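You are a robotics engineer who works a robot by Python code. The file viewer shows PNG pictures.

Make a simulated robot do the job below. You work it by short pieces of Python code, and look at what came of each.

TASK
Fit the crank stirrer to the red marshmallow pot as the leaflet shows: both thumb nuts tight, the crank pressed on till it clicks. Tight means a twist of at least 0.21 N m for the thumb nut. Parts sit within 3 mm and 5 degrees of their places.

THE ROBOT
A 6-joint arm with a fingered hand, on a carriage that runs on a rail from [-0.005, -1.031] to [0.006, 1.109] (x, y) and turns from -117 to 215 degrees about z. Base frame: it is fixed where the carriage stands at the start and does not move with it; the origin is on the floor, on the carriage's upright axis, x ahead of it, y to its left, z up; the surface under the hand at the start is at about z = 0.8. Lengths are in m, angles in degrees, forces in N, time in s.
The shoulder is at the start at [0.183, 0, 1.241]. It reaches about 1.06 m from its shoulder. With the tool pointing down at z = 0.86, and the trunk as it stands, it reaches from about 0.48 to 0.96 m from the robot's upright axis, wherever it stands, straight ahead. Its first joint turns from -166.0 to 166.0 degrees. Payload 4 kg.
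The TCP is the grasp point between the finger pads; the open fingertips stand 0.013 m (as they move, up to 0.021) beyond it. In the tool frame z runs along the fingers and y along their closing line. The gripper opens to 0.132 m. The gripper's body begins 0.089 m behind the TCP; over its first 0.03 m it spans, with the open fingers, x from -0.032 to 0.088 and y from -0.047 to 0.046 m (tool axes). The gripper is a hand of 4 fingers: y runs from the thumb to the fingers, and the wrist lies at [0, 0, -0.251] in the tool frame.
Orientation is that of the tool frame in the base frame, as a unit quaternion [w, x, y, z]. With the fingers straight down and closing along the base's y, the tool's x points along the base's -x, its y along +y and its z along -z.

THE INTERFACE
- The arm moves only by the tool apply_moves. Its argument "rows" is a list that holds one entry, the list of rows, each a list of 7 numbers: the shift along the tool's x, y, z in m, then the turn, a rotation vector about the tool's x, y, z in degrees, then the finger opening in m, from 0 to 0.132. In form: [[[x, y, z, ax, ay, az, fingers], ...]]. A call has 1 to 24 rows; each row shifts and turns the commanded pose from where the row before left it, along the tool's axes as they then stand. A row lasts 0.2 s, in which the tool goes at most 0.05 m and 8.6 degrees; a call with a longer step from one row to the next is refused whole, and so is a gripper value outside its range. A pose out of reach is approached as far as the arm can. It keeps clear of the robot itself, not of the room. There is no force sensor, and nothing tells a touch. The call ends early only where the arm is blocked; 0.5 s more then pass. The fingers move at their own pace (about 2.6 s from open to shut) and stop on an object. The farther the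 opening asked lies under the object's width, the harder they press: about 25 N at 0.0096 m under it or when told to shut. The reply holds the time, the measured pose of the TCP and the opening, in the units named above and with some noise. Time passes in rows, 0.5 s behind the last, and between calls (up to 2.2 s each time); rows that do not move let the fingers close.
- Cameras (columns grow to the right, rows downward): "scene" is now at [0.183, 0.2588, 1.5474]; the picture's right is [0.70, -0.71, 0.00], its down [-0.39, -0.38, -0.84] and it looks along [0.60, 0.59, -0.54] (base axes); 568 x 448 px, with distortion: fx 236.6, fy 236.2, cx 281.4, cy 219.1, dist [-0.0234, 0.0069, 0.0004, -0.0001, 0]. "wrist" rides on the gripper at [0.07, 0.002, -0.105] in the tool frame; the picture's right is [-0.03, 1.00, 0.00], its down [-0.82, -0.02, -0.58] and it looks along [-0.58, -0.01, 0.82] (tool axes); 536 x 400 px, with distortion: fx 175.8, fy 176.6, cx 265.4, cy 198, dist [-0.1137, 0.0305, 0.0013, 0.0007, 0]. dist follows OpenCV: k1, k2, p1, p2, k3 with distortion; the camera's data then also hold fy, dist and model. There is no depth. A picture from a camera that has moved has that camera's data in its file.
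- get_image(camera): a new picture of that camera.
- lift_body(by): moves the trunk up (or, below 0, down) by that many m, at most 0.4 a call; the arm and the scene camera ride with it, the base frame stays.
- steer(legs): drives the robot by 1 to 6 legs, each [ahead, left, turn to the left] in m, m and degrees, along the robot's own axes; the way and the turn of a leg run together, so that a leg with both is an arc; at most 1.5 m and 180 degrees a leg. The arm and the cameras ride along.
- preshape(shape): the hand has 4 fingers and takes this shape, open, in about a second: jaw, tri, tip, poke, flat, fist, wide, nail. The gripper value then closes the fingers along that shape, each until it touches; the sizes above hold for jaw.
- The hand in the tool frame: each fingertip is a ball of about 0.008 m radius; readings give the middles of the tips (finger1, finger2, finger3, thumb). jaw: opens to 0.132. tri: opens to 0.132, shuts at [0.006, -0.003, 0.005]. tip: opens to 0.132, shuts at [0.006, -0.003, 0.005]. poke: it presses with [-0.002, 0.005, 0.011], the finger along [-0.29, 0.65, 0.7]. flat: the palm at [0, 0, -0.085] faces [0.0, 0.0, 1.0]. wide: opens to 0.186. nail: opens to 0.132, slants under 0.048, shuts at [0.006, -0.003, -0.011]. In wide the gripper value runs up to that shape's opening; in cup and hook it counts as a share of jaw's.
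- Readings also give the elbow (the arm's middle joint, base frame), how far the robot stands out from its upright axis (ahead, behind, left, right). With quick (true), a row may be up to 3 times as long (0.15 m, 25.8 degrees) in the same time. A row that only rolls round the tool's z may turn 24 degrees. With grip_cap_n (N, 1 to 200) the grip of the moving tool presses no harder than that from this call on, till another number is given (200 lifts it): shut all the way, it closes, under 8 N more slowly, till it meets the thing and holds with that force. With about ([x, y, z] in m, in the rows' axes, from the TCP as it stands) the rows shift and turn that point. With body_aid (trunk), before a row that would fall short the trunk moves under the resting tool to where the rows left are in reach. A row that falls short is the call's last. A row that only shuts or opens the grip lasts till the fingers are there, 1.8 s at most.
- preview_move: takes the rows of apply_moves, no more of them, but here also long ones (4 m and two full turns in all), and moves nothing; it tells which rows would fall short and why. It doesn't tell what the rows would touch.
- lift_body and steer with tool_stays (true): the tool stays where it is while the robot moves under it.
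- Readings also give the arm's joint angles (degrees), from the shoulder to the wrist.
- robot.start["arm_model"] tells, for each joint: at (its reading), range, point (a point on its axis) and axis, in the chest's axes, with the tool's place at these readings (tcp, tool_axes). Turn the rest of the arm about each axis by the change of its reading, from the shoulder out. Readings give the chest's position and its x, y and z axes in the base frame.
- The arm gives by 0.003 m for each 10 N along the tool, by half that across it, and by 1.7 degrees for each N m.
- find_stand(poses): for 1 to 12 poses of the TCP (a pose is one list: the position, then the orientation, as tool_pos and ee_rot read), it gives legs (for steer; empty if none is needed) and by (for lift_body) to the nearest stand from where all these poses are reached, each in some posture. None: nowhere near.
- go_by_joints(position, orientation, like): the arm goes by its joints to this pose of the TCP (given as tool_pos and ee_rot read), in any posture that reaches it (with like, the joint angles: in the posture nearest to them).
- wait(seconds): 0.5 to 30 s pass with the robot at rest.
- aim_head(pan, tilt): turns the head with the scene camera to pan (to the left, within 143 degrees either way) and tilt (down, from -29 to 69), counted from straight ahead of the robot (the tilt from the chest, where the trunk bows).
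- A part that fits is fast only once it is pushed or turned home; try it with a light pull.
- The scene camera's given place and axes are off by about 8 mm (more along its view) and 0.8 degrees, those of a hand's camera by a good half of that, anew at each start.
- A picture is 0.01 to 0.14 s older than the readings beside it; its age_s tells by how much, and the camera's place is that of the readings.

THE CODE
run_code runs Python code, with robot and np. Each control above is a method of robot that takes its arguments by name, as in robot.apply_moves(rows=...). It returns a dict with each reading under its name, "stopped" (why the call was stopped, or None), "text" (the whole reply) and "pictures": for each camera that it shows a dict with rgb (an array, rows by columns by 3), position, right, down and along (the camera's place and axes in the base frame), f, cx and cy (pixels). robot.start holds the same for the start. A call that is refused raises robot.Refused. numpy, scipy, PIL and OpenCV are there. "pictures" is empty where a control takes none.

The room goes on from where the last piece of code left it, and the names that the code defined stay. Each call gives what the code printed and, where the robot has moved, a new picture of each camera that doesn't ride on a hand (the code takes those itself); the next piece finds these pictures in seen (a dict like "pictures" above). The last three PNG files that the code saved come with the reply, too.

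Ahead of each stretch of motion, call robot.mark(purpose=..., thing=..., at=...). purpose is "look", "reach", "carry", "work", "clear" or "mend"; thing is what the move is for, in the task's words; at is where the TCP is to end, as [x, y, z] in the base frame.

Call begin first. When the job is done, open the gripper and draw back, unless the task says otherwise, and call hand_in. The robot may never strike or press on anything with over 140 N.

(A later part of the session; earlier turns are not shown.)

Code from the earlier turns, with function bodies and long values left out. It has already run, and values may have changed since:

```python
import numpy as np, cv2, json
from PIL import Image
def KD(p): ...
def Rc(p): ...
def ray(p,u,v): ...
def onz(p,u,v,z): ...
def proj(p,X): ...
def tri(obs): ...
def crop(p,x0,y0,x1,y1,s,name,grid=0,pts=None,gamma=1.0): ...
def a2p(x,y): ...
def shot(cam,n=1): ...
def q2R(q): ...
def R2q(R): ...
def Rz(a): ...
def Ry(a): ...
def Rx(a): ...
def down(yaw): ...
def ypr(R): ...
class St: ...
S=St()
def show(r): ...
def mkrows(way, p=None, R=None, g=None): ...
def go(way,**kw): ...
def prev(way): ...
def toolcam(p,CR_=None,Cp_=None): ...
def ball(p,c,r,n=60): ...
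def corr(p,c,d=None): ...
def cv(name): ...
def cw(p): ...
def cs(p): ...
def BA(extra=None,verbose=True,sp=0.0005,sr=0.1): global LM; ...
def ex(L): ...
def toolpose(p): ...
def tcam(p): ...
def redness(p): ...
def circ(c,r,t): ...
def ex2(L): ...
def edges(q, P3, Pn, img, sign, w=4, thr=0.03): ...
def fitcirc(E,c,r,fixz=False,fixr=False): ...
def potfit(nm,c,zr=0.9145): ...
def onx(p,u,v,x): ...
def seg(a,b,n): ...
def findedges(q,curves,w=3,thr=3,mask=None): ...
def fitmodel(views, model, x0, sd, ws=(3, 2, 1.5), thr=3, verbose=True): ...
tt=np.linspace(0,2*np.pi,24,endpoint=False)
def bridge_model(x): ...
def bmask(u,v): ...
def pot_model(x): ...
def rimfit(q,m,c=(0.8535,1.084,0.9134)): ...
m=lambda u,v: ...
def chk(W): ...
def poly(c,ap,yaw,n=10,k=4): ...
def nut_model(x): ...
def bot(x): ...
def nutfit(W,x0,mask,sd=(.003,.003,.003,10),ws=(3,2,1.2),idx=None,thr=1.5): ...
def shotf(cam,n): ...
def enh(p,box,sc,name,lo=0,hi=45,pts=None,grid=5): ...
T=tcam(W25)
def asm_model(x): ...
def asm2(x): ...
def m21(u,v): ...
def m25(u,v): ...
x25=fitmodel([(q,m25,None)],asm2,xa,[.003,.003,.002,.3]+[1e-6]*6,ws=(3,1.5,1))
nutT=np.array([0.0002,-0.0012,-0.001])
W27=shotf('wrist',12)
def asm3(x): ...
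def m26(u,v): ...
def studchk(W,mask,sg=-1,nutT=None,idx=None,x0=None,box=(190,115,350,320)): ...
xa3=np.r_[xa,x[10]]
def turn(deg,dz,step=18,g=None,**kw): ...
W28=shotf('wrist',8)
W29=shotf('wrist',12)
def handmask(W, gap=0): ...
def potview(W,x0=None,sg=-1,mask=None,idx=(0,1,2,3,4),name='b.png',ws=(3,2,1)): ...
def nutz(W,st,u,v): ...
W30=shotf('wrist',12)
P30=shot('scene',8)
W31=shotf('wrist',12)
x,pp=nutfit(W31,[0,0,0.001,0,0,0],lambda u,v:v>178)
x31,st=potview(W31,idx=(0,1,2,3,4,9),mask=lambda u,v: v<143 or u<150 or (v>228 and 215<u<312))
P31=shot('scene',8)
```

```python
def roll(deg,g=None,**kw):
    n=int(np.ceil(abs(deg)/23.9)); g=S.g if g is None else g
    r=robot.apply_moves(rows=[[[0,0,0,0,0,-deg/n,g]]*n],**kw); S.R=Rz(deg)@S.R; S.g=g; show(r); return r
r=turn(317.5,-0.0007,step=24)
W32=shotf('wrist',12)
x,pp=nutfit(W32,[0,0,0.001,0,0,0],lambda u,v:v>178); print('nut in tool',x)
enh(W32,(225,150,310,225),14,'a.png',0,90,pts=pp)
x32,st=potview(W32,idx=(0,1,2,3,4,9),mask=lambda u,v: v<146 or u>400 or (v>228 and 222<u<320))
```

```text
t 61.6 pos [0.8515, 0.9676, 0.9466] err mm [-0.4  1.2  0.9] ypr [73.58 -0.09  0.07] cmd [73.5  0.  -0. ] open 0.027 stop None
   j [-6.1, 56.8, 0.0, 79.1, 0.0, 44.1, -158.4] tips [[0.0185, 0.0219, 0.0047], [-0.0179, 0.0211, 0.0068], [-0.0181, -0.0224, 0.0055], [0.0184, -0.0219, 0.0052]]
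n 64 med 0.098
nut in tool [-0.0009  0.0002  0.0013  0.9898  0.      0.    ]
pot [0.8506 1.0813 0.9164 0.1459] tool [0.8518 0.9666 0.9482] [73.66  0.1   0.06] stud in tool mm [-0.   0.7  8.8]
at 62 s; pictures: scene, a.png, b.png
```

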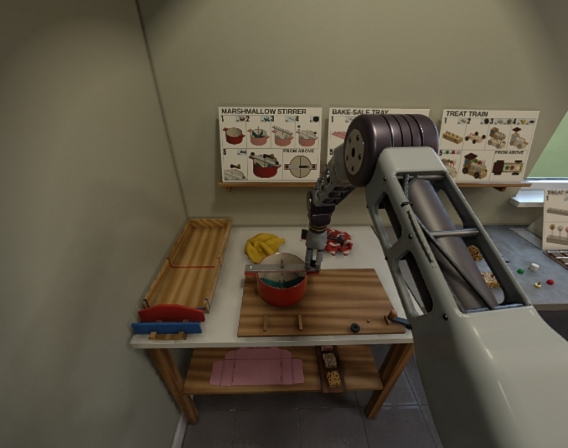

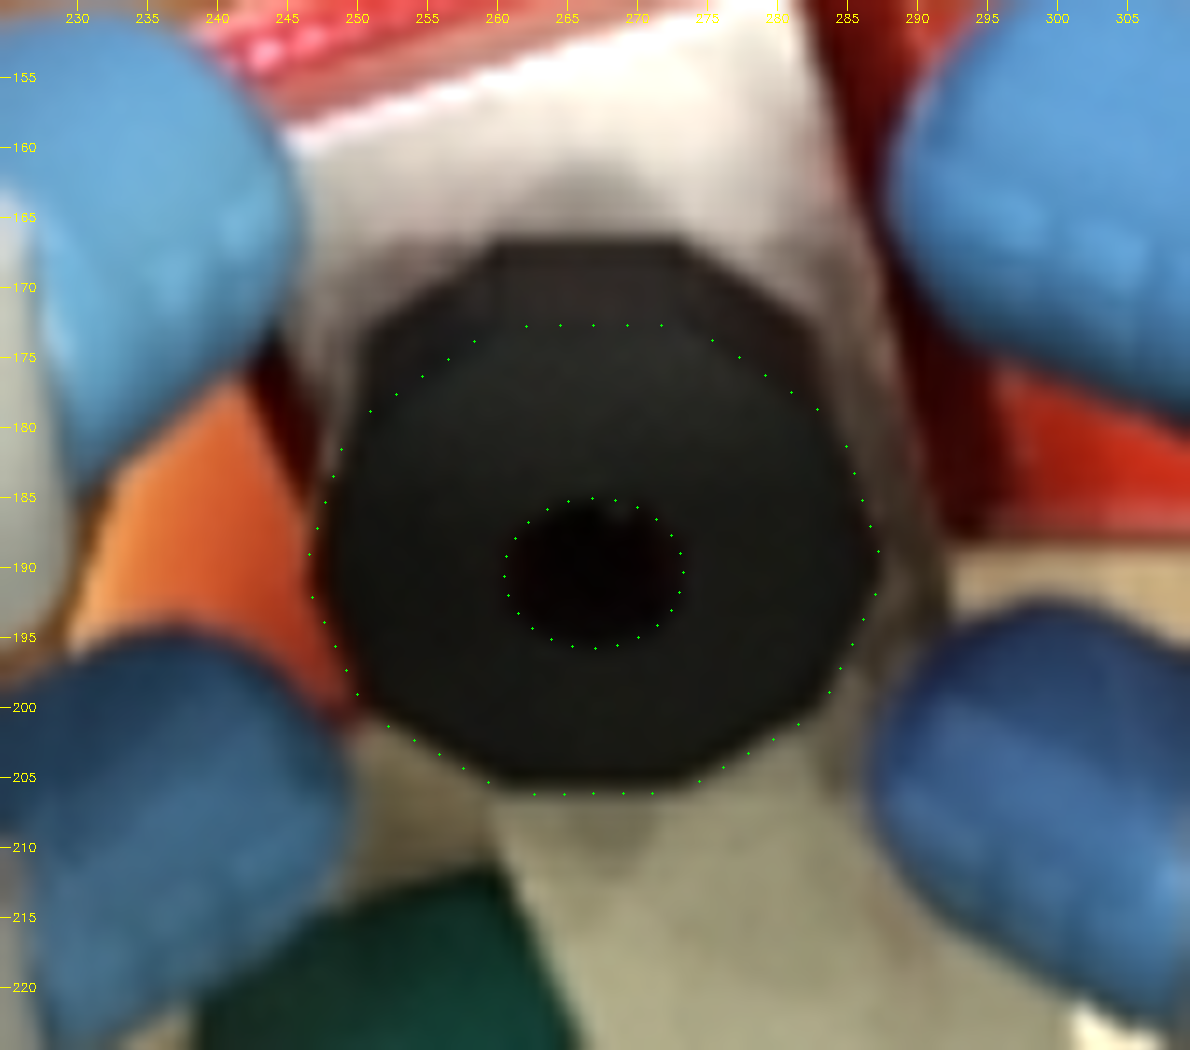

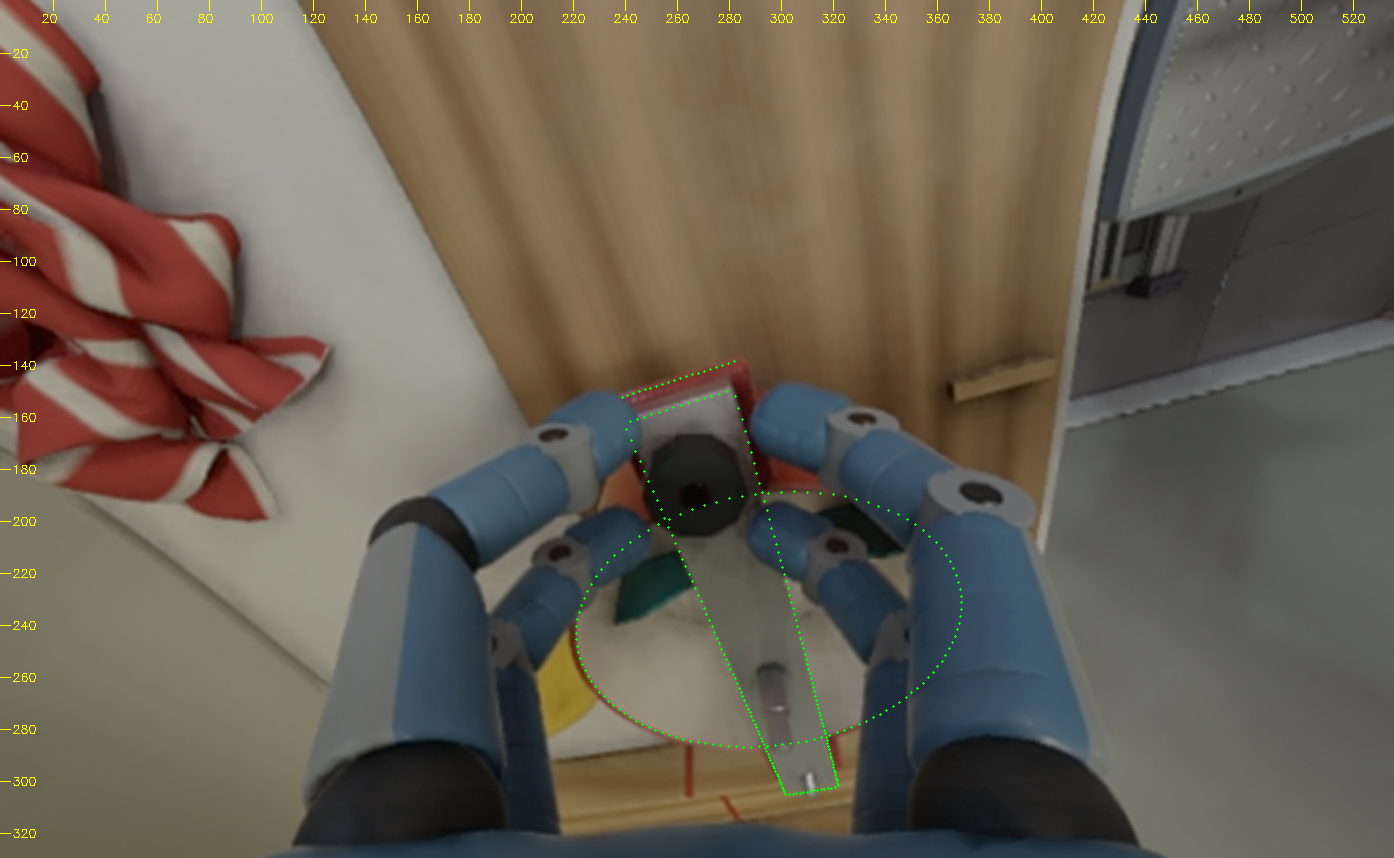

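```python
def shift(Pa,Pb,box):
    x0,y0,x1,y1=box
    A=cv2.cvtColor(Pa['rgb'],cv2.COLOR_RGB2GRAY).astype(np.float32); B=cv2.cvtColor(Pb['rgb'],cv2.COLOR_RGB2GRAY).astype(np.float32)
    M=np.array([[1,0,x0],[0,1,y0]],np.float32)
    try:
        cc,M=cv2.findTransformECC(A[y0:y1,x0:x1],B,M,cv2.MOTION_TRANSLATION,(3,100,1e-5),None,1)
        return np.array([M[0,2]-x0,M[1,2]-y0]),cc
    except Exception as e: return np.array([9.,9]),0
Pref=shot('scene',4)
def potmove(box=(241,261,262,279)):
    P=shot('scene',3); d,cc=shift(Pref,P,box); d0,_=shift(Pref,P,(135,300,205,345))
    print('   pot shift px',(d-d0).round(2),round(cc,3)); return d-d0
def tipsy(r): return np.array(r['fingertips'])[:,1]*1e3
r=go([(S.p+[0,0,-0.001],None,0.018,1),(None,None,0.0,1)],grip_cap_n=14)
ims=[]
def snap():
    W=shotf('wrist',6); im=np.clip(W['f32'][145:225,225:310]/110,0,1)**0.7*255
    ims.append(cv2.resize(im.astype(np.uint8),None,fx=5,fy=5,interpolation=cv2.INTER_CUBIC)); return W
def sheet(name='a.png',n=3):
    L=list(ims)
    while len(L)%n: L.append(L[0]*0)
    Image.fromarray(np.vstack([np.hstack(L[i:i+n]) for i in range(0,len(L),n)])).save(name)
snap()
for k in range(2):
    r=turn(-36,-0.0002,step=18); snap(); d=potmove()
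    if np.abs(d).max()>0.6: break
sheet()
```

```text
t 63.1 pos [0.8516, 0.9669, 0.9446] err mm [-0.3  0.5 -0.1] ypr [73.33 -0.07 -0.09] cmd [73.5  0.  -0. ] open 0.0006 stop None
   j [-6.1, 56.9, 0.0, 79.1, -0.1, 44.0, -158.2] tips [[0.0174, 0.0078, 0.0058], [-0.0188, 0.0142, 0.0047], [-0.0184, -0.0138, 0.005], [0.018, -0.0067, 0.005]]
t 64.1 pos [0.8537, 0.9685, 0.9438] err mm [ 1.8  2.1 -0.7] ypr [37.45 -0.11  0.04] cmd [37.5  0.  -0. ] open 0.0009 stop None
   j [-6.0, 57.0, 0.0, 79.2, 0.2, 43.8, -122.6] tips [[0.018, 0.004, 0.0038], [-0.018, 0.0076, 0.0041], [-0.0175, -0.008, 0.0036], [0.0198, -0.0028, 0.0031]]
   pot shift px [0.02 0.03] 0.996
t 65.0 pos [0.8535, 0.9685, 0.9437] err mm [ 1.6  2.1 -0.6] ypr [ 1.26 -0.12 -0.23] cmd [ 1.5  0.  -0. ] open 0.0 stop None
   j [-6.1, 56.9, 0.0, 79.3, -0.2, 43.6, -85.8] tips [[0.018, 0.004, 0.0038], [-0.018, 0.0076, 0.0041], [-0.0175, -0.008, 0.0036], [0.0191, -0.0019, 0.0023]]
   pot shift px [0.11 0.04] 0.994
at 65 s; pictures: scene, a.png
```

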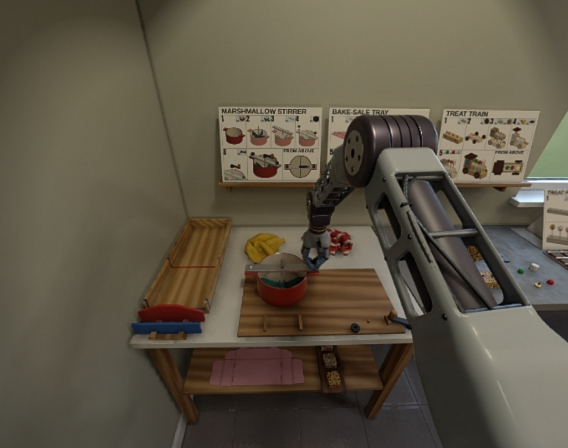

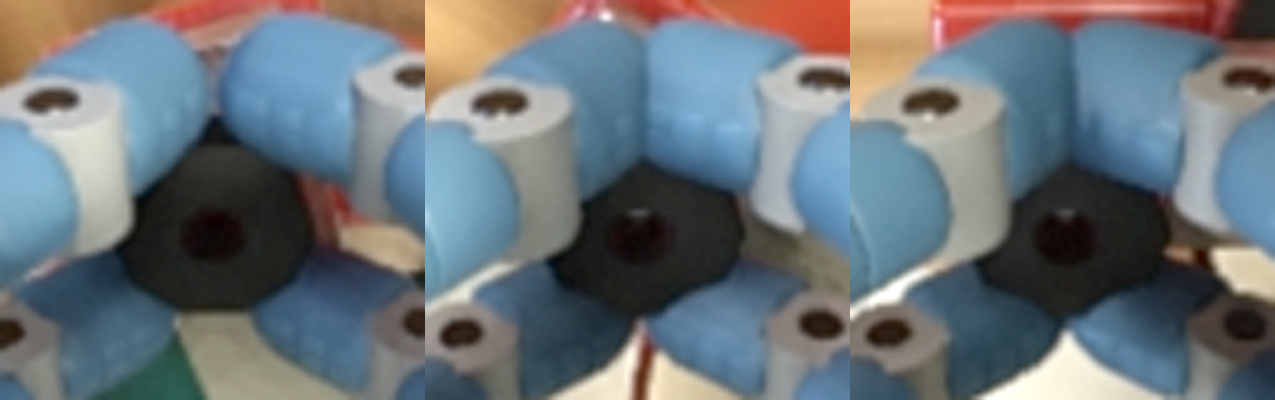

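```python
ims=[]
def lagging(r):
    y=tipsy(r); return ((y[1]+y[2])-(y[0]+y[3]))/2   # >0: fingers trail the hand
for k in range(5):
    r=turn(-45,-0.00016,step=22.5); snap(); d=potmove(); print('   lag mm',lagging(r).round(1))
    if np.abs(d).max()>0.6 or lagging(r)>2.5: break
sheet()
```

```text
t 65.8 pos [0.8533, 0.9689, 0.9433] err mm [ 1.4  2.5 -0.8] ypr [-43.79  -0.23  -0.34] cmd [-43.5   0.   -0. ] open 0.0 stop None
   j [-6.2, 57.0, 0.0, 79.3, -0.3, 43.6, -40.7] tips [[0.018, 0.004, 0.0038], [-0.018, 0.0076, 0.0041], [-0.0175, -0.0064, 0.0035], [0.0191, -0.0019, 0.0023]]
   pot shift px [0.03 0.05] 0.994
   lag mm -0.5
t 66.6 pos [0.8535, 0.9687, 0.9429] err mm [ 1.6  2.3 -1.1] ypr [-88.87   0.08   0.24] cmd [-88.5   0.   -0. ] open 0.0 stop None
   j [-6.1, 57.1, 0.0, 79.0, 0.3, 44.0, 3.7] tips [[0.018, 0.004, 0.0038], [-0.018, 0.0076, 0.0041], [-0.0175, -0.0064, 0.0035], [0.0191, -0.0019, 0.0023]]
   pot shift px [0.05 0.02] 0.996
   lag mm -0.5
t 67.4 pos [0.8539, 0.9686, 0.9427] err mm [ 2.   2.2 -1.1] ypr [-133.95   -0.11    0.04] cmd [-133.5    0.    -0. ] open 0.0 stop None
   j [-6.1, 57.1, 0.0, 79.1, 0.0, 43.7, 49.1] tips [[0.0175, 0.0044, 0.0031], [-0.0172, 0.0069, 0.004], [-0.0175, -0.0064, 0.0035], [0.0191, -0.0019, 0.0023]]
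   pot shift px [ 0.01 -0.01] 0.997
   lag mm -1.0
t 68.2 pos [0.8525, 0.9672, 0.942] err mm [ 0.6  0.8 -1.7] ypr [-178.4    -0.12   -0.11] cmd [-178.5    0.    -0. ] open 0.0 stop None
   j [-6.1, 57.1, 0.0, 79.2, 0.0, 43.6, 93.5] tips [[0.0175, 0.0044, 0.0031], [-0.0185, 0.0062, 0.0034], [-0.0175, -0.0064, 0.0035], [0.0201, -0.0026, 0.0029]]
   pot shift px [0.07 0.04] 0.995
   lag mm -1.0
t 69.3 pos [0.8518, 0.9652, 0.9428] err mm [-0.1 -1.2 -0.7] ypr [136.06   0.06   0.15] cmd [136.5   0.   -0. ] open 0.0 stop None
   j [-6.0, 57.0, 0.0, 79.3, 0.1, 43.6, 138.8] tips [[0.0175, 0.0044, 0.0031], [-0.0183, 0.0045, 0.0043], [-0.0175, -0.0064, 0.0035], [0.02, -0.0028, 0.0038]]
   pot shift px [ 0.04 -0.01] 0.995
   lag mm -1.8
at 69 s; pictures: scene, a.png
```

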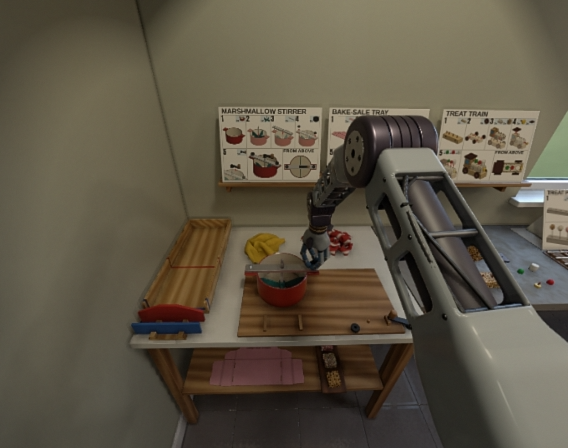

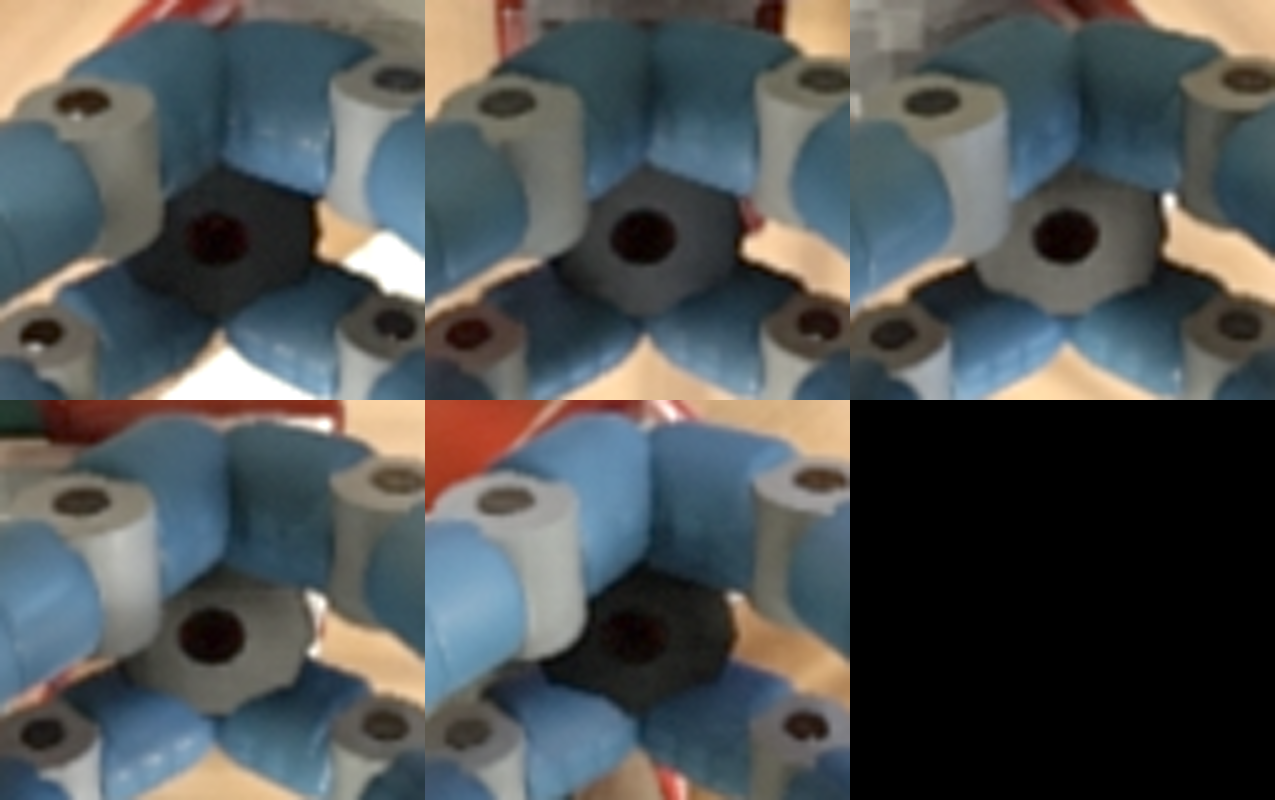

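```python
r=turn(-24,-0.0001,step=24)
r=go([(None,None,0.028,1)])
W33=shotf('wrist',16)
x,pp=nutfit(W33,[0,0,0.001,0,0,0],lambda u,v:v>178); print('nut in tool',x)
enh(W33,(225,150,310,225),14,'a.png',0,90,pts=None)
x33,st=potview(W33,idx=(0,1,2,3,4,9),mask=lambda u,v: v<143 or u<150 or (v>228 and 215<u<312),name=None)
enh(W31,(225,150,310,225),14,'b.png',0,90,pts=None)
P33=shot('scene',8); crop(P33,290,245,335,280,20,'c.png',grid=5,gamma=0.7)
```

```text
t 70.0 pos [0.8507, 0.9675, 0.9433] err mm [-1.2  1.1 -0.1] ypr [112.43  -0.32   0.06] cmd [112.5   0.   -0. ] open 0.0 stop None
   j [-6.0, 56.8, 0.0, 79.8, 0.0, 43.1, 162.7] tips [[0.0174, 0.004, 0.0036], [-0.0177, 0.0034, 0.0032], [-0.0175, -0.0064, 0.0035], [0.02, -0.0028, 0.0038]]
t 71.2 pos [0.8507, 0.9674, 0.9432] err mm [-1.2  1.  -0.2] ypr [112.68  -0.22   0.13] cmd [112.5   0.   -0. ] open 0.0291 stop None
   j [-6.0, 56.7, 0.0, 79.8, 0.0, 43.3, 162.4] tips [[0.018, 0.0229, 0.0059], [-0.0179, 0.022, 0.0048], [-0.0184, -0.0236, 0.0046], [0.0181, -0.0214, 0.005]]
n 64 med 0.135
nut in tool [-0.0001 -0.0016 -0.0001  3.0651  0.      0.    ]
pot [ 0.8514  1.0811  0.9146 -0.2455] tool [0.8487 0.9662 0.9442] [112.63  -0.19   0.1 ] stud in tool mm [ 0.6 -2.5  6.6]
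at 71 s; pictures: scene, a.png, b.png, c.png
```

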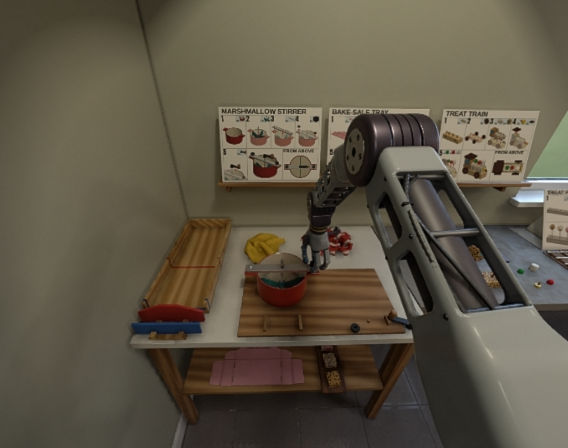

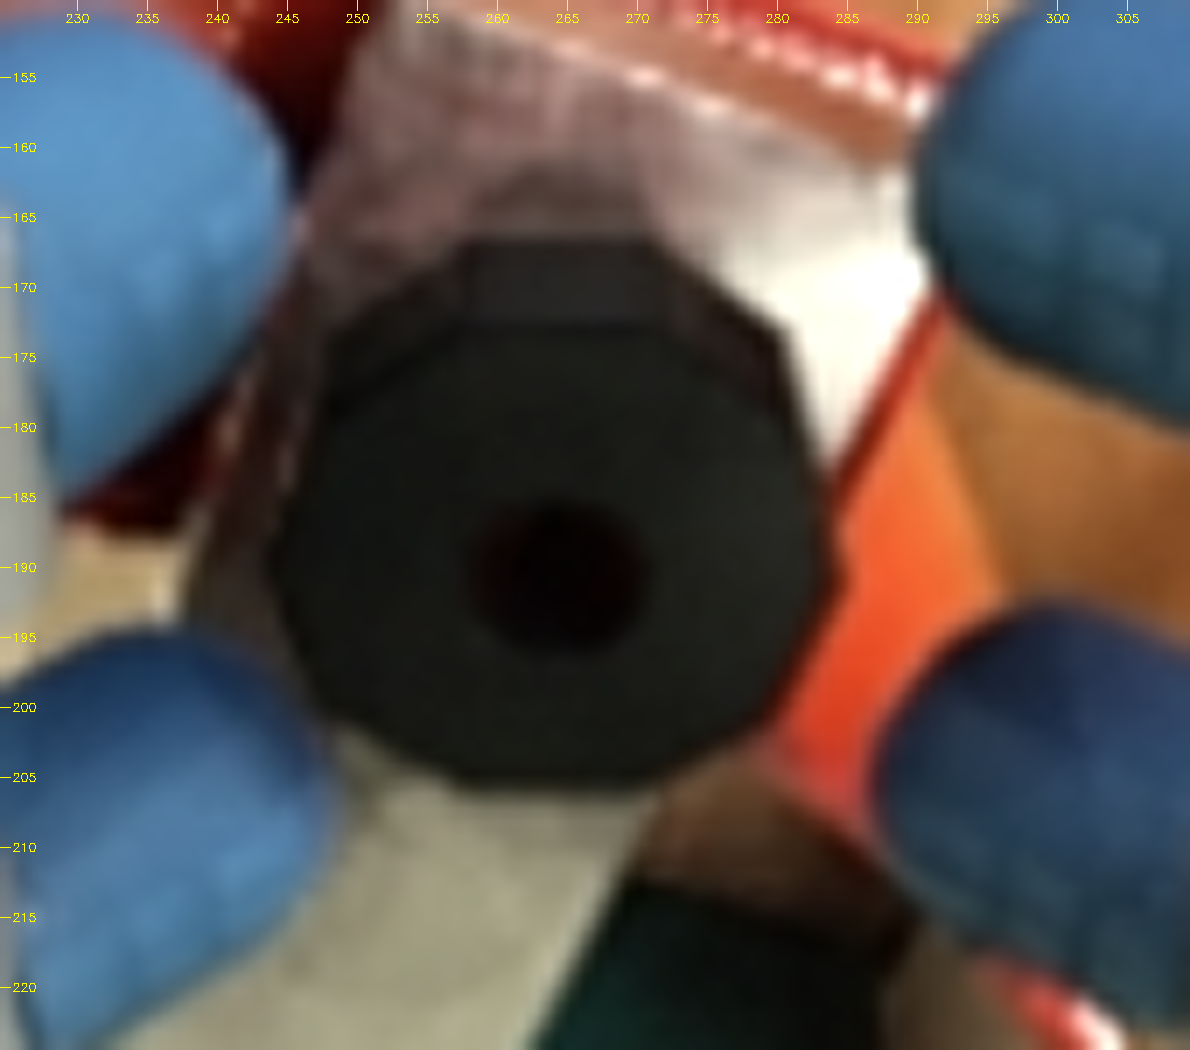

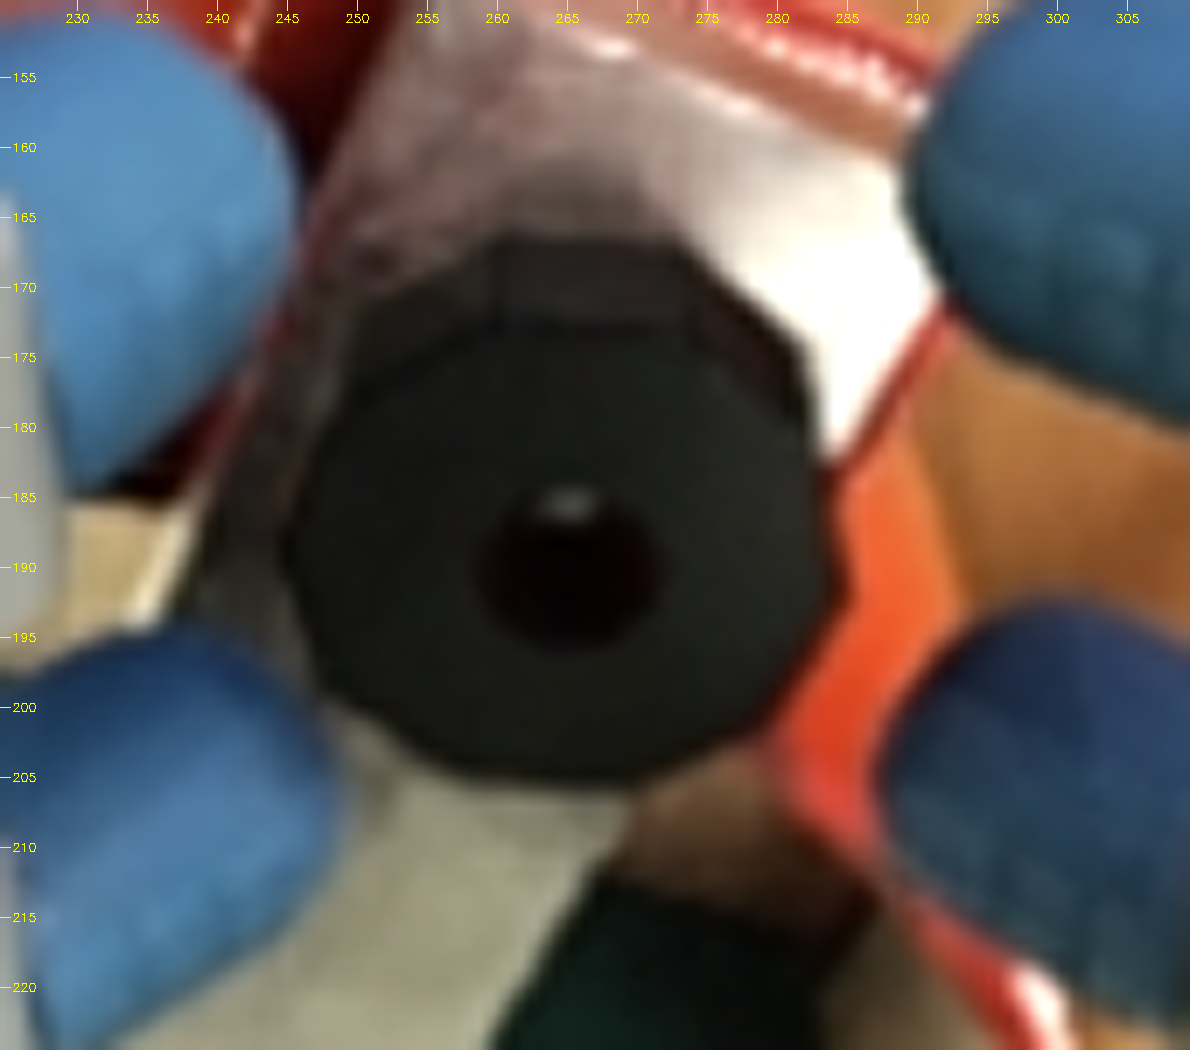

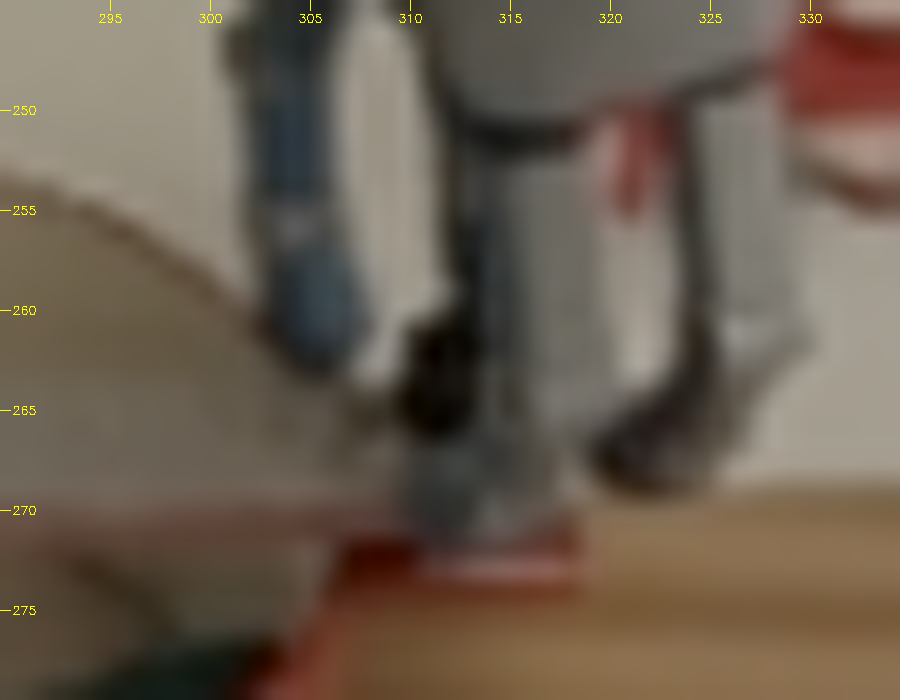

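```python
r=turn(321,0.0,step=24.7)
r=go([(None,None,0.0,1)],grip_cap_n=14)
ims=[]; snap()
for k in range(7):
    r=turn(-45,-0.00016,step=22.5); snap(); d=potmove(); print('   lag mm',lagging(r).round(1))
    if np.abs(d).max()>0.5 or lagging(r)>2.0: break
sheet()
```

```text
t 74.2 pos [0.8517, 0.9676, 0.9431] err mm [-0.2  1.2 -0.3] ypr [73.49  0.02 -0.16] cmd [73.5  0.  -0. ] open 0.0286 stop None
   j [-6.1, 57.0, 0.0, 79.2, -0.1, 43.9, -158.1] tips [[0.0181, 0.0218, 0.0045], [-0.0179, 0.022, 0.0048], [-0.018, -0.0226, 0.0057], [0.0181, -0.0214, 0.005]]
t 75.5 pos [0.8515, 0.9678, 0.9431] err mm [-0.4  1.4 -0.3] ypr [73.49  0.02 -0.16] cmd [73.5  0.  -0. ] open 0.0059 stop None
   j [-6.2, 56.9, 0.0, 79.3, -0.1, 43.8, -158.0] tips [[0.0184, 0.0102, 0.0058], [-0.0181, 0.0095, 0.0055], [-0.0185, -0.0122, 0.005], [0.0193, -0.0119, 0.0046]]
t 76.4 pos [0.8525, 0.9685, 0.9439] err mm [0.6 2.1 0.7] ypr [28.38 -0.14 -0.08] cmd [28.5  0.  -0. ] open 0.0026 stop None
   j [-6.2, 57.2, 0.0, 79.0, -0.1, 43.9, -113.0] tips [[0.0178, 0.0056, 0.0037], [-0.0184, 0.0039, 0.0028], [-0.0181, -0.0055, 0.003], [0.0212, -0.0063, 0.0038]]
   pot shift px [ 0.07 -0.02] 0.993
   lag mm -0.4
t 77.2 pos [0.8529, 0.9682, 0.9438] err mm [1.  1.8 0.7] ypr [-16.8   -0.1   -0.13] cmd [-16.5   0.   -0. ] open 0.0023 stop None
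   j [-6.3, 57.2, 0.0, 79.0, -0.2, 43.8, -67.9] tips [[0.0178, 0.0056, 0.0037], [-0.0184, 0.0039, 0.0028], [-0.0181, -0.0055, 0.003], [0.0212, -0.0063, 0.0038]]
   pot shift px [0.04 0.01] 0.995
   lag mm -0.4
t 78.1 pos [0.852, 0.9684, 0.9432] err mm [0.1 2.  0.3] ypr [-61.75   0.06  -0.1 ] cmd [-61.5   0.   -0. ] open 0.0017 stop None
   j [-6.2, 57.2, 0.0, 79.0, -0.3, 43.8, -22.9] tips [[0.0178, 0.0058, 0.0028], [-0.0176, 0.0033, 0.0035], [-0.0181, -0.0055, 0.003], [0.0198, -0.0042, 0.0039]]
   pot shift px [0.07 0.06] 0.993
   lag mm -1.9
t 78.9 pos [0.8518, 0.9671, 0.9417] err mm [-0.1  0.7 -1.1] ypr [-106.51    0.12   -0.23] cmd [-106.5    0.    -0. ] open 0.0016 stop None
   j [-6.1, 57.2, 0.0, 79.0, -0.2, 43.9, 21.9] tips [[0.0178, 0.0058, 0.0028], [-0.0176, 0.0033, 0.0035], [-0.0182, -0.0052, 0.0026], [0.0198, -0.0052, 0.0028]]
   pot shift px [ 0.02 -0.02] 0.994
   lag mm -1.2
t 79.8 pos [0.8523, 0.9676, 0.942] err mm [ 0.4  1.2 -0.6] ypr [-151.76    0.08   -0.14] cmd [-151.5    0.    -0. ] open 0.0016 stop None
   j [-6.1, 57.2, 0.0, 79.1, -0.2, 43.8, 67.1] tips [[0.0178, 0.0058, 0.0028], [-0.0176, 0.0033, 0.0035], [-0.0182, -0.0052, 0.0026], [0.0198, -0.0052, 0.0028]]
   pot shift px [ 0.09 -0.03] 0.996
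   lag mm -1.2
t 81.1 pos [0.8518, 0.9677, 0.942] err mm [-0.1  1.3 -0.4] ypr [163.68   0.24  -0.08] cmd [163.5   0.   -0. ] open 0.0015 stop None
   j [-6.1, 57.2, 0.0, 79.1, -0.1, 44.0, 111.5] tips [[0.0178, 0.0058, 0.0028], [-0.0183, 0.0034, 0.0033], [-0.0177, -0.0061, 0.0024], [0.0198, -0.0052, 0.0028]]
   pot shift px [0.02 0.  ] 0.994
   lag mm -1.6
t 82.0 pos [0.8505, 0.9671, 0.9419] err mm [-1.4  0.7 -0.4] ypr [118.66   0.14   0.22] cmd [118.5   0.   -0. ] open 0.0015 stop None
   j [-6.0, 57.1, 0.0, 79.2, 0.3, 43.9, 156.2] tips [[0.0178, 0.0058, 0.0028], [-0.0183, 0.0034, 0.0033], [-0.0177, -0.0061, 0.0024], [0.0209, -0.0053, 0.0031]]
   pot shift px [0.06 0.03] 0.991
   lag mm -1.6
at 82 s; pictures: scene, a.png
```

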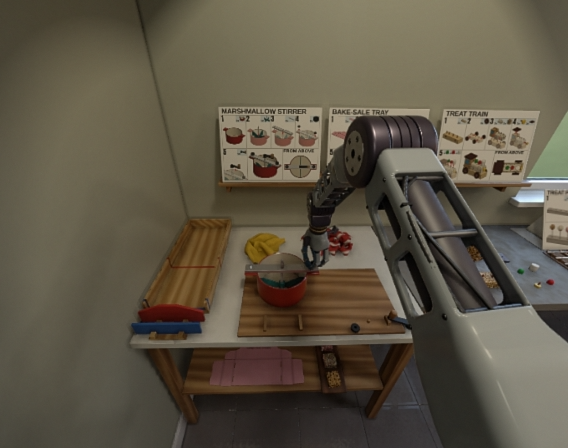

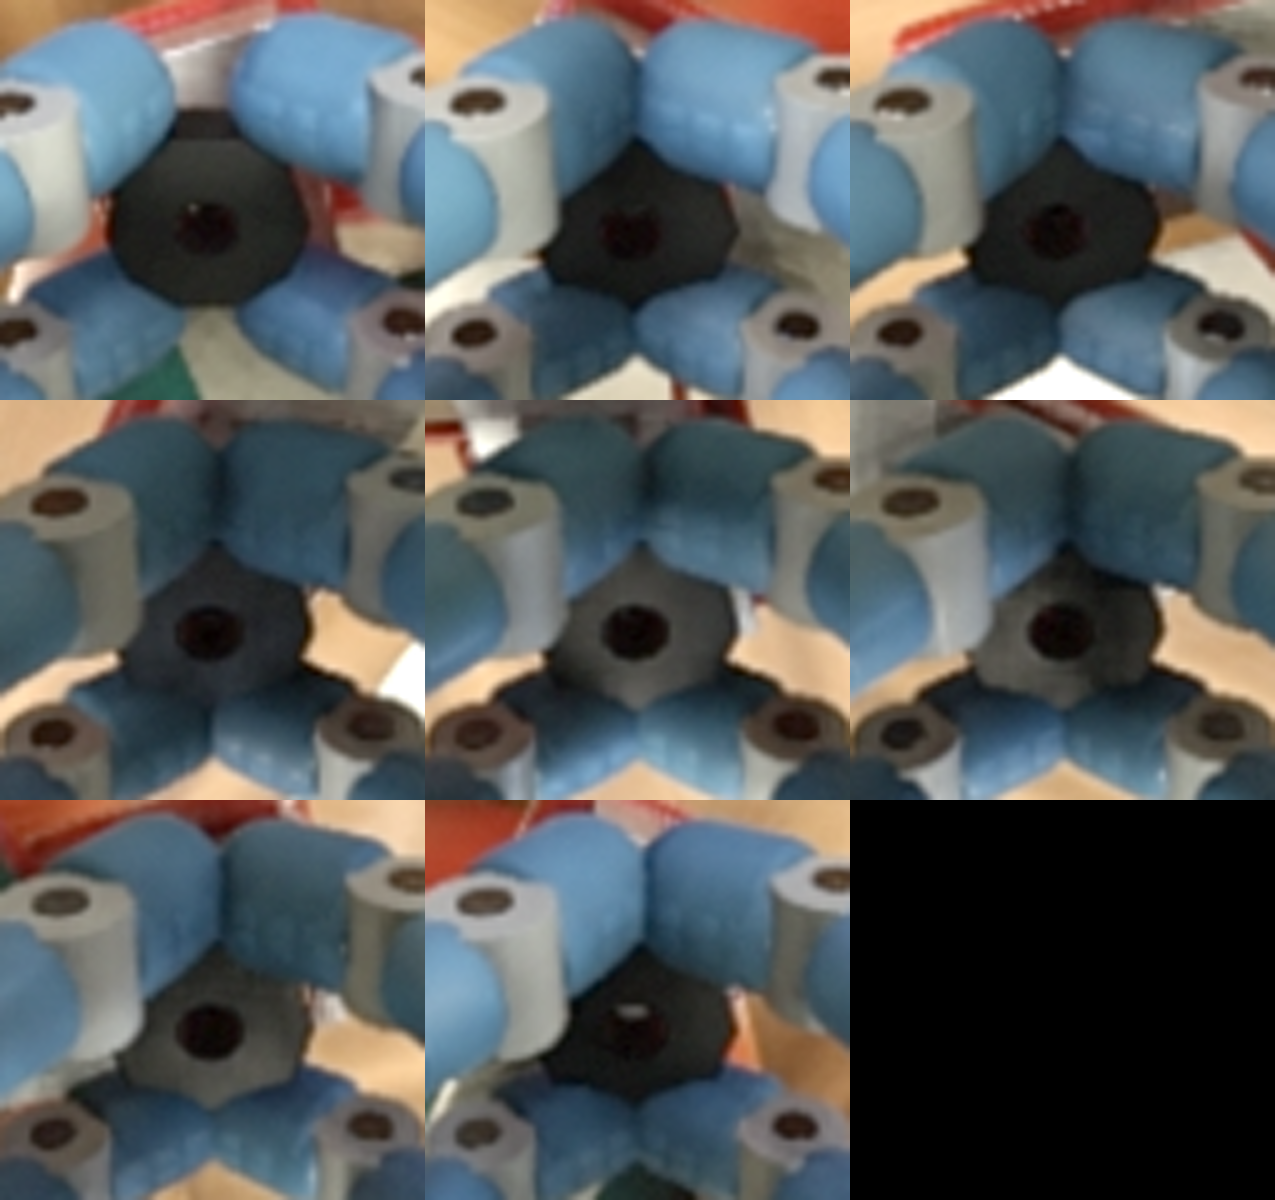

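```python
r=go([(None,Rz(-2.5)@S.R,None,1),(None,None,0.028,1)])
W34=shotf('wrist',24)
x,pp=nutfit(W34,[0,0,0.001,0,0,0],lambda u,v:v>178); print('nut in tool',x)
enh(W34,(225,135,310,225),12,'a.png',0,110,pts=None)
x34,st=potview(W34,idx=(0,1,2,3,4,9),mask=lambda u,v: v<143 or u<150 or (v>228 and 215<u<312),name=None)
enh(W31,(225,135,310,225),12,'b.png',0,110,pts=None)
P34=shot('scene',16)
im=np.hstack([cv2.resize(P['rgb'][250:278,295:330],None,fx=14,fy=14,interpolation=cv2.INTER_CUBIC) for P in (P31,P33,P34)]); Image.fromarray(im).save('c.png')
```

```text
t 84.0 pos [0.8507, 0.9661, 0.9424] err mm [-1.2 -0.3  0.1] ypr [116.15   0.23   0.28] cmd [116.   0.  -0.] open 0.0286 stop None
   j [-5.9, 57.1, 0.0, 79.1, 0.3, 44.0, 158.7] tips [[0.0178, 0.0219, 0.0045], [-0.0173, 0.0225, 0.0047], [-0.0184, -0.0225, 0.0058], [0.0176, -0.0225, 0.005]]
n 67 med 0.182
nut in tool [-0.0005 -0.0005  0.      1.5591  0.      0.    ]
pot [ 0.8519  1.0822  0.9137 -0.4762] tool [0.8502 0.9672 0.9426] [116.09   0.32   0.24] stud in tool mm [-0.  -1.1  5.9]
at 84 s; pictures: scene, a.png, b.png, c.png
```

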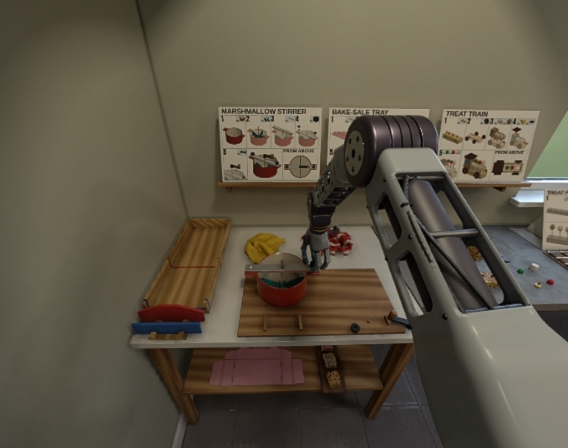

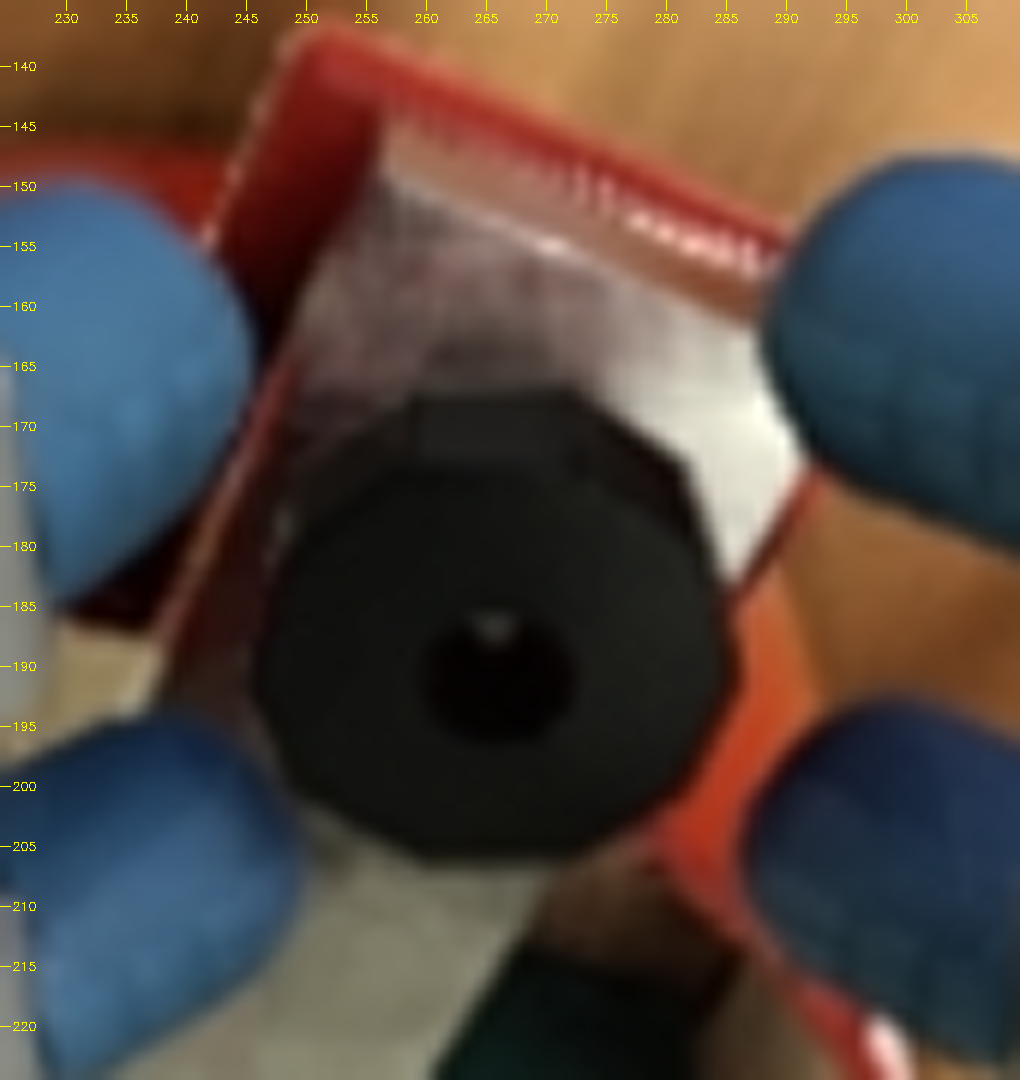

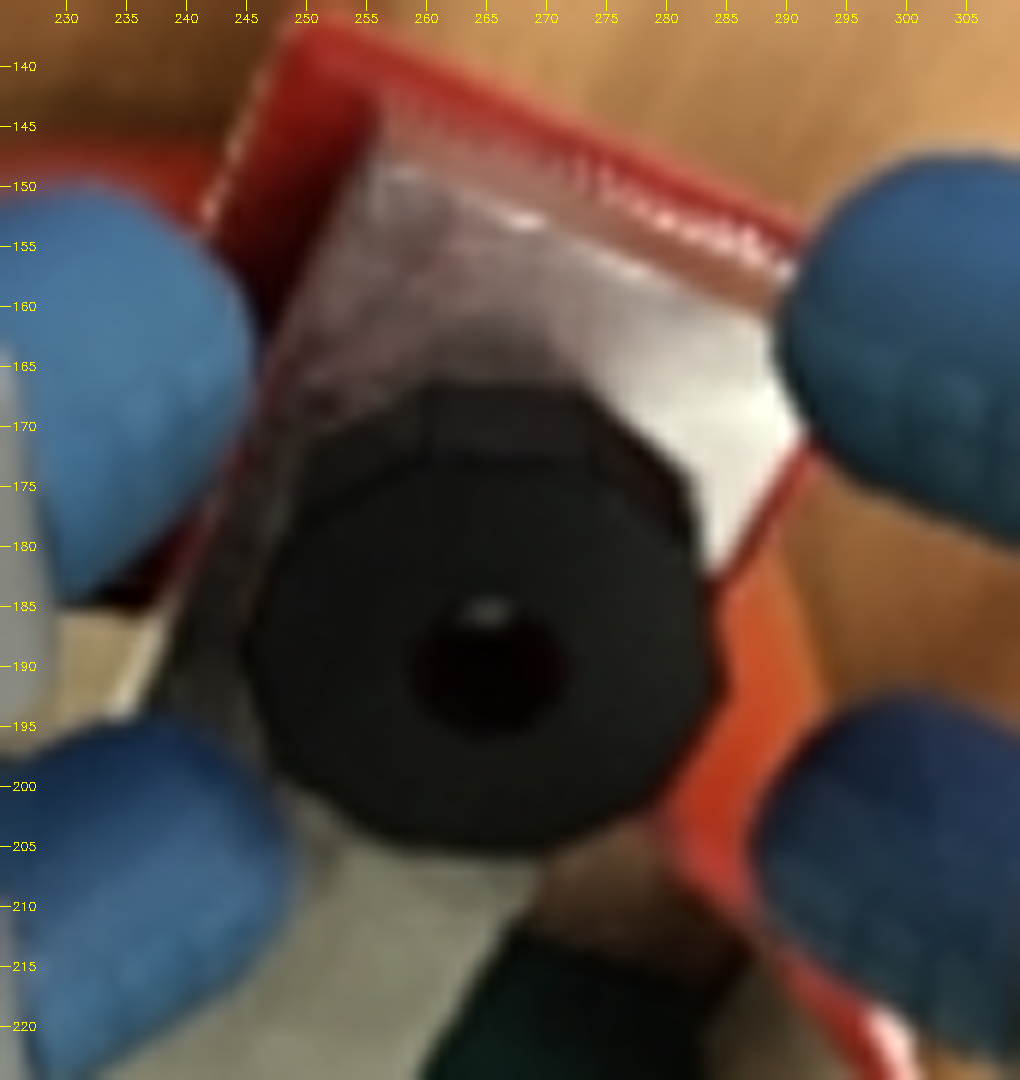

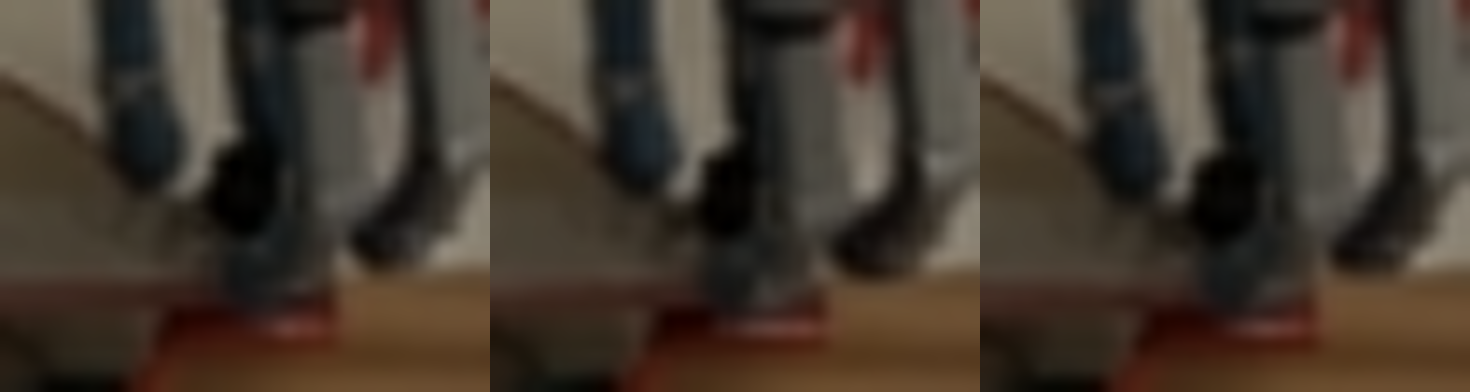

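```python
r=turn(322.5,0.0,step=24.9)
r=go([(None,None,0.0,1)],grip_cap_n=14)
ims=[]; snap()
for k in range(7):
    r=turn(-45,-0.00016,step=22.5); snap(); d=potmove(); print('   lag mm',lagging(r).round(1))
    if np.abs(d).max()>0.5 or lagging(r)>1.5: break
sheet()
```

```text
t 87.1 pos [0.8527, 0.9663, 0.9423] err mm [ 0.8 -0.1  0. ] ypr [78.72  0.4   0.12] cmd [78.5  0.  -0. ] open 0.0286 stop None
   j [-6.0, 57.3, 0.0, 78.9, 0.3, 44.1, -164.0] tips [[0.0178, 0.0219, 0.0045], [-0.0173, 0.0225, 0.0047], [-0.0184, -0.0225, 0.0058], [0.0176, -0.0225, 0.005]]
t 88.6 pos [0.8526, 0.9662, 0.9419] err mm [ 0.7 -0.2 -0.4] ypr [78.55  0.23  0.1 ] cmd [78.5  0.  -0. ] open 0.0024 stop None
   j [-6.0, 57.3, 0.0, 78.9, 0.3, 44.1, -163.8] tips [[0.0181, 0.0066, 0.0057], [-0.0176, 0.0107, 0.0051], [-0.018, -0.0113, 0.0047], [0.0194, -0.0073, 0.0051]]
t 90.2 pos [0.8516, 0.9676, 0.9418] err mm [-0.3  1.2 -0.3] ypr [33.35 -0.15  0.29] cmd [33.5  0.  -0. ] open 0.0003 stop None
   j [-6.0, 57.1, 0.0, 79.4, 0.3, 43.3, -118.5] tips [[0.0183, 0.005, 0.0034], [-0.0182, 0.0075, 0.0046], [-0.0174, -0.0081, 0.0042], [0.0194, -0.0027, 0.0037]]
   pot shift px [0.06 0.07] 0.99
   lag mm -1.4
t 91.1 pos [0.8515, 0.9678, 0.9418] err mm [-0.4  1.4 -0.2] ypr [-11.59   0.09   0.24] cmd [-11.5   0.   -0. ] open 0.0003 stop None
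   j [-6.0, 57.2, 0.0, 79.2, 0.3, 43.6, -73.5] tips [[0.0176, 0.0044, 0.0054], [-0.0181, 0.0075, 0.0048], [-0.0183, -0.0076, 0.0043], [0.0207, -0.0027, 0.0035]]
   pot shift px [0.08 0.04] 0.987
   lag mm -0.9
t 92.0 pos [0.8523, 0.9673, 0.9412] err mm [ 0.4  0.9 -0.6] ypr [-56.87  -0.26   0.25] cmd [-56.5   0.   -0. ] open 0.0003 stop None
   j [-6.0, 57.1, 0.0, 79.4, 0.3, 43.2, -28.2] tips [[0.0176, 0.0044, 0.0054], [-0.0184, 0.0065, 0.0031], [-0.0175, -0.0064, 0.0036], [0.02, -0.0029, 0.0048]]
   pot shift px [0.07 0.  ] 0.988
   lag mm -0.7
t 93.0 pos [0.8521, 0.9668, 0.9412] err mm [ 0.2  0.4 -0.4] ypr [-101.77   -0.09    0.07] cmd [-101.5    0.    -0. ] open 0.0003 stop None
   j [-6.0, 57.2, 0.0, 79.2, 0.2, 43.5, 16.8] tips [[0.0187, 0.0056, 0.0048], [-0.0181, 0.0053, 0.004], [-0.0175, -0.0064, 0.0036], [0.02, -0.0029, 0.0048]]
   pot shift px [0.09 0.05] 0.991
   lag mm -1.9
t 93.8 pos [0.8514, 0.9666, 0.9408] err mm [-0.5  0.2 -0.7] ypr [-146.9     0.03    0.11] cmd [-146.5    0.    -0. ] open 0.0003 stop None
   j [-6.0, 57.2, 0.0, 79.2, 0.3, 43.7, 61.8] tips [[0.0187, 0.0056, 0.0048], [-0.0181, 0.0053, 0.004], [-0.0175, -0.0064, 0.0036], [0.02, -0.0029, 0.0048]]
   pot shift px [ 0.15 -0.03] 0.991
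   lag mm -1.9
t 94.7 pos [0.8522, 0.9663, 0.9397] err mm [ 0.3 -0.1 -1.6] ypr [168.18   0.13  -0.1 ] cmd [168.5   0.   -0. ] open 0.0003 stop None
   j [-6.0, 57.3, 0.0, 79.1, 0.0, 43.9, 107.0] tips [[0.0187, 0.0056, 0.0048], [-0.0181, 0.0053, 0.004], [-0.0175, -0.0064, 0.0036], [0.0202, -0.0026, 0.0045]]
   pot shift px [0.11 0.06] 0.988
   lag mm -2.0
t 95.7 pos [0.8501, 0.9673, 0.9406] err mm [-1.8  0.9 -0.6] ypr [123.44   0.05  -0.1 ] cmd [123.5   0.   -0. ] open 0.0003 stop None
   j [-6.1, 57.2, 0.0, 79.4, -0.2, 43.5, 152.0] tips [[0.0187, 0.0056, 0.0048], [-0.0181, 0.0053, 0.004], [-0.0175, -0.0064, 0.0036], [0.0197, -0.0016, 0.0041]]
   pot shift px [0.13 0.07] 0.988
   lag mm -2.6
at 96 s; pictures: scene, a.png
```

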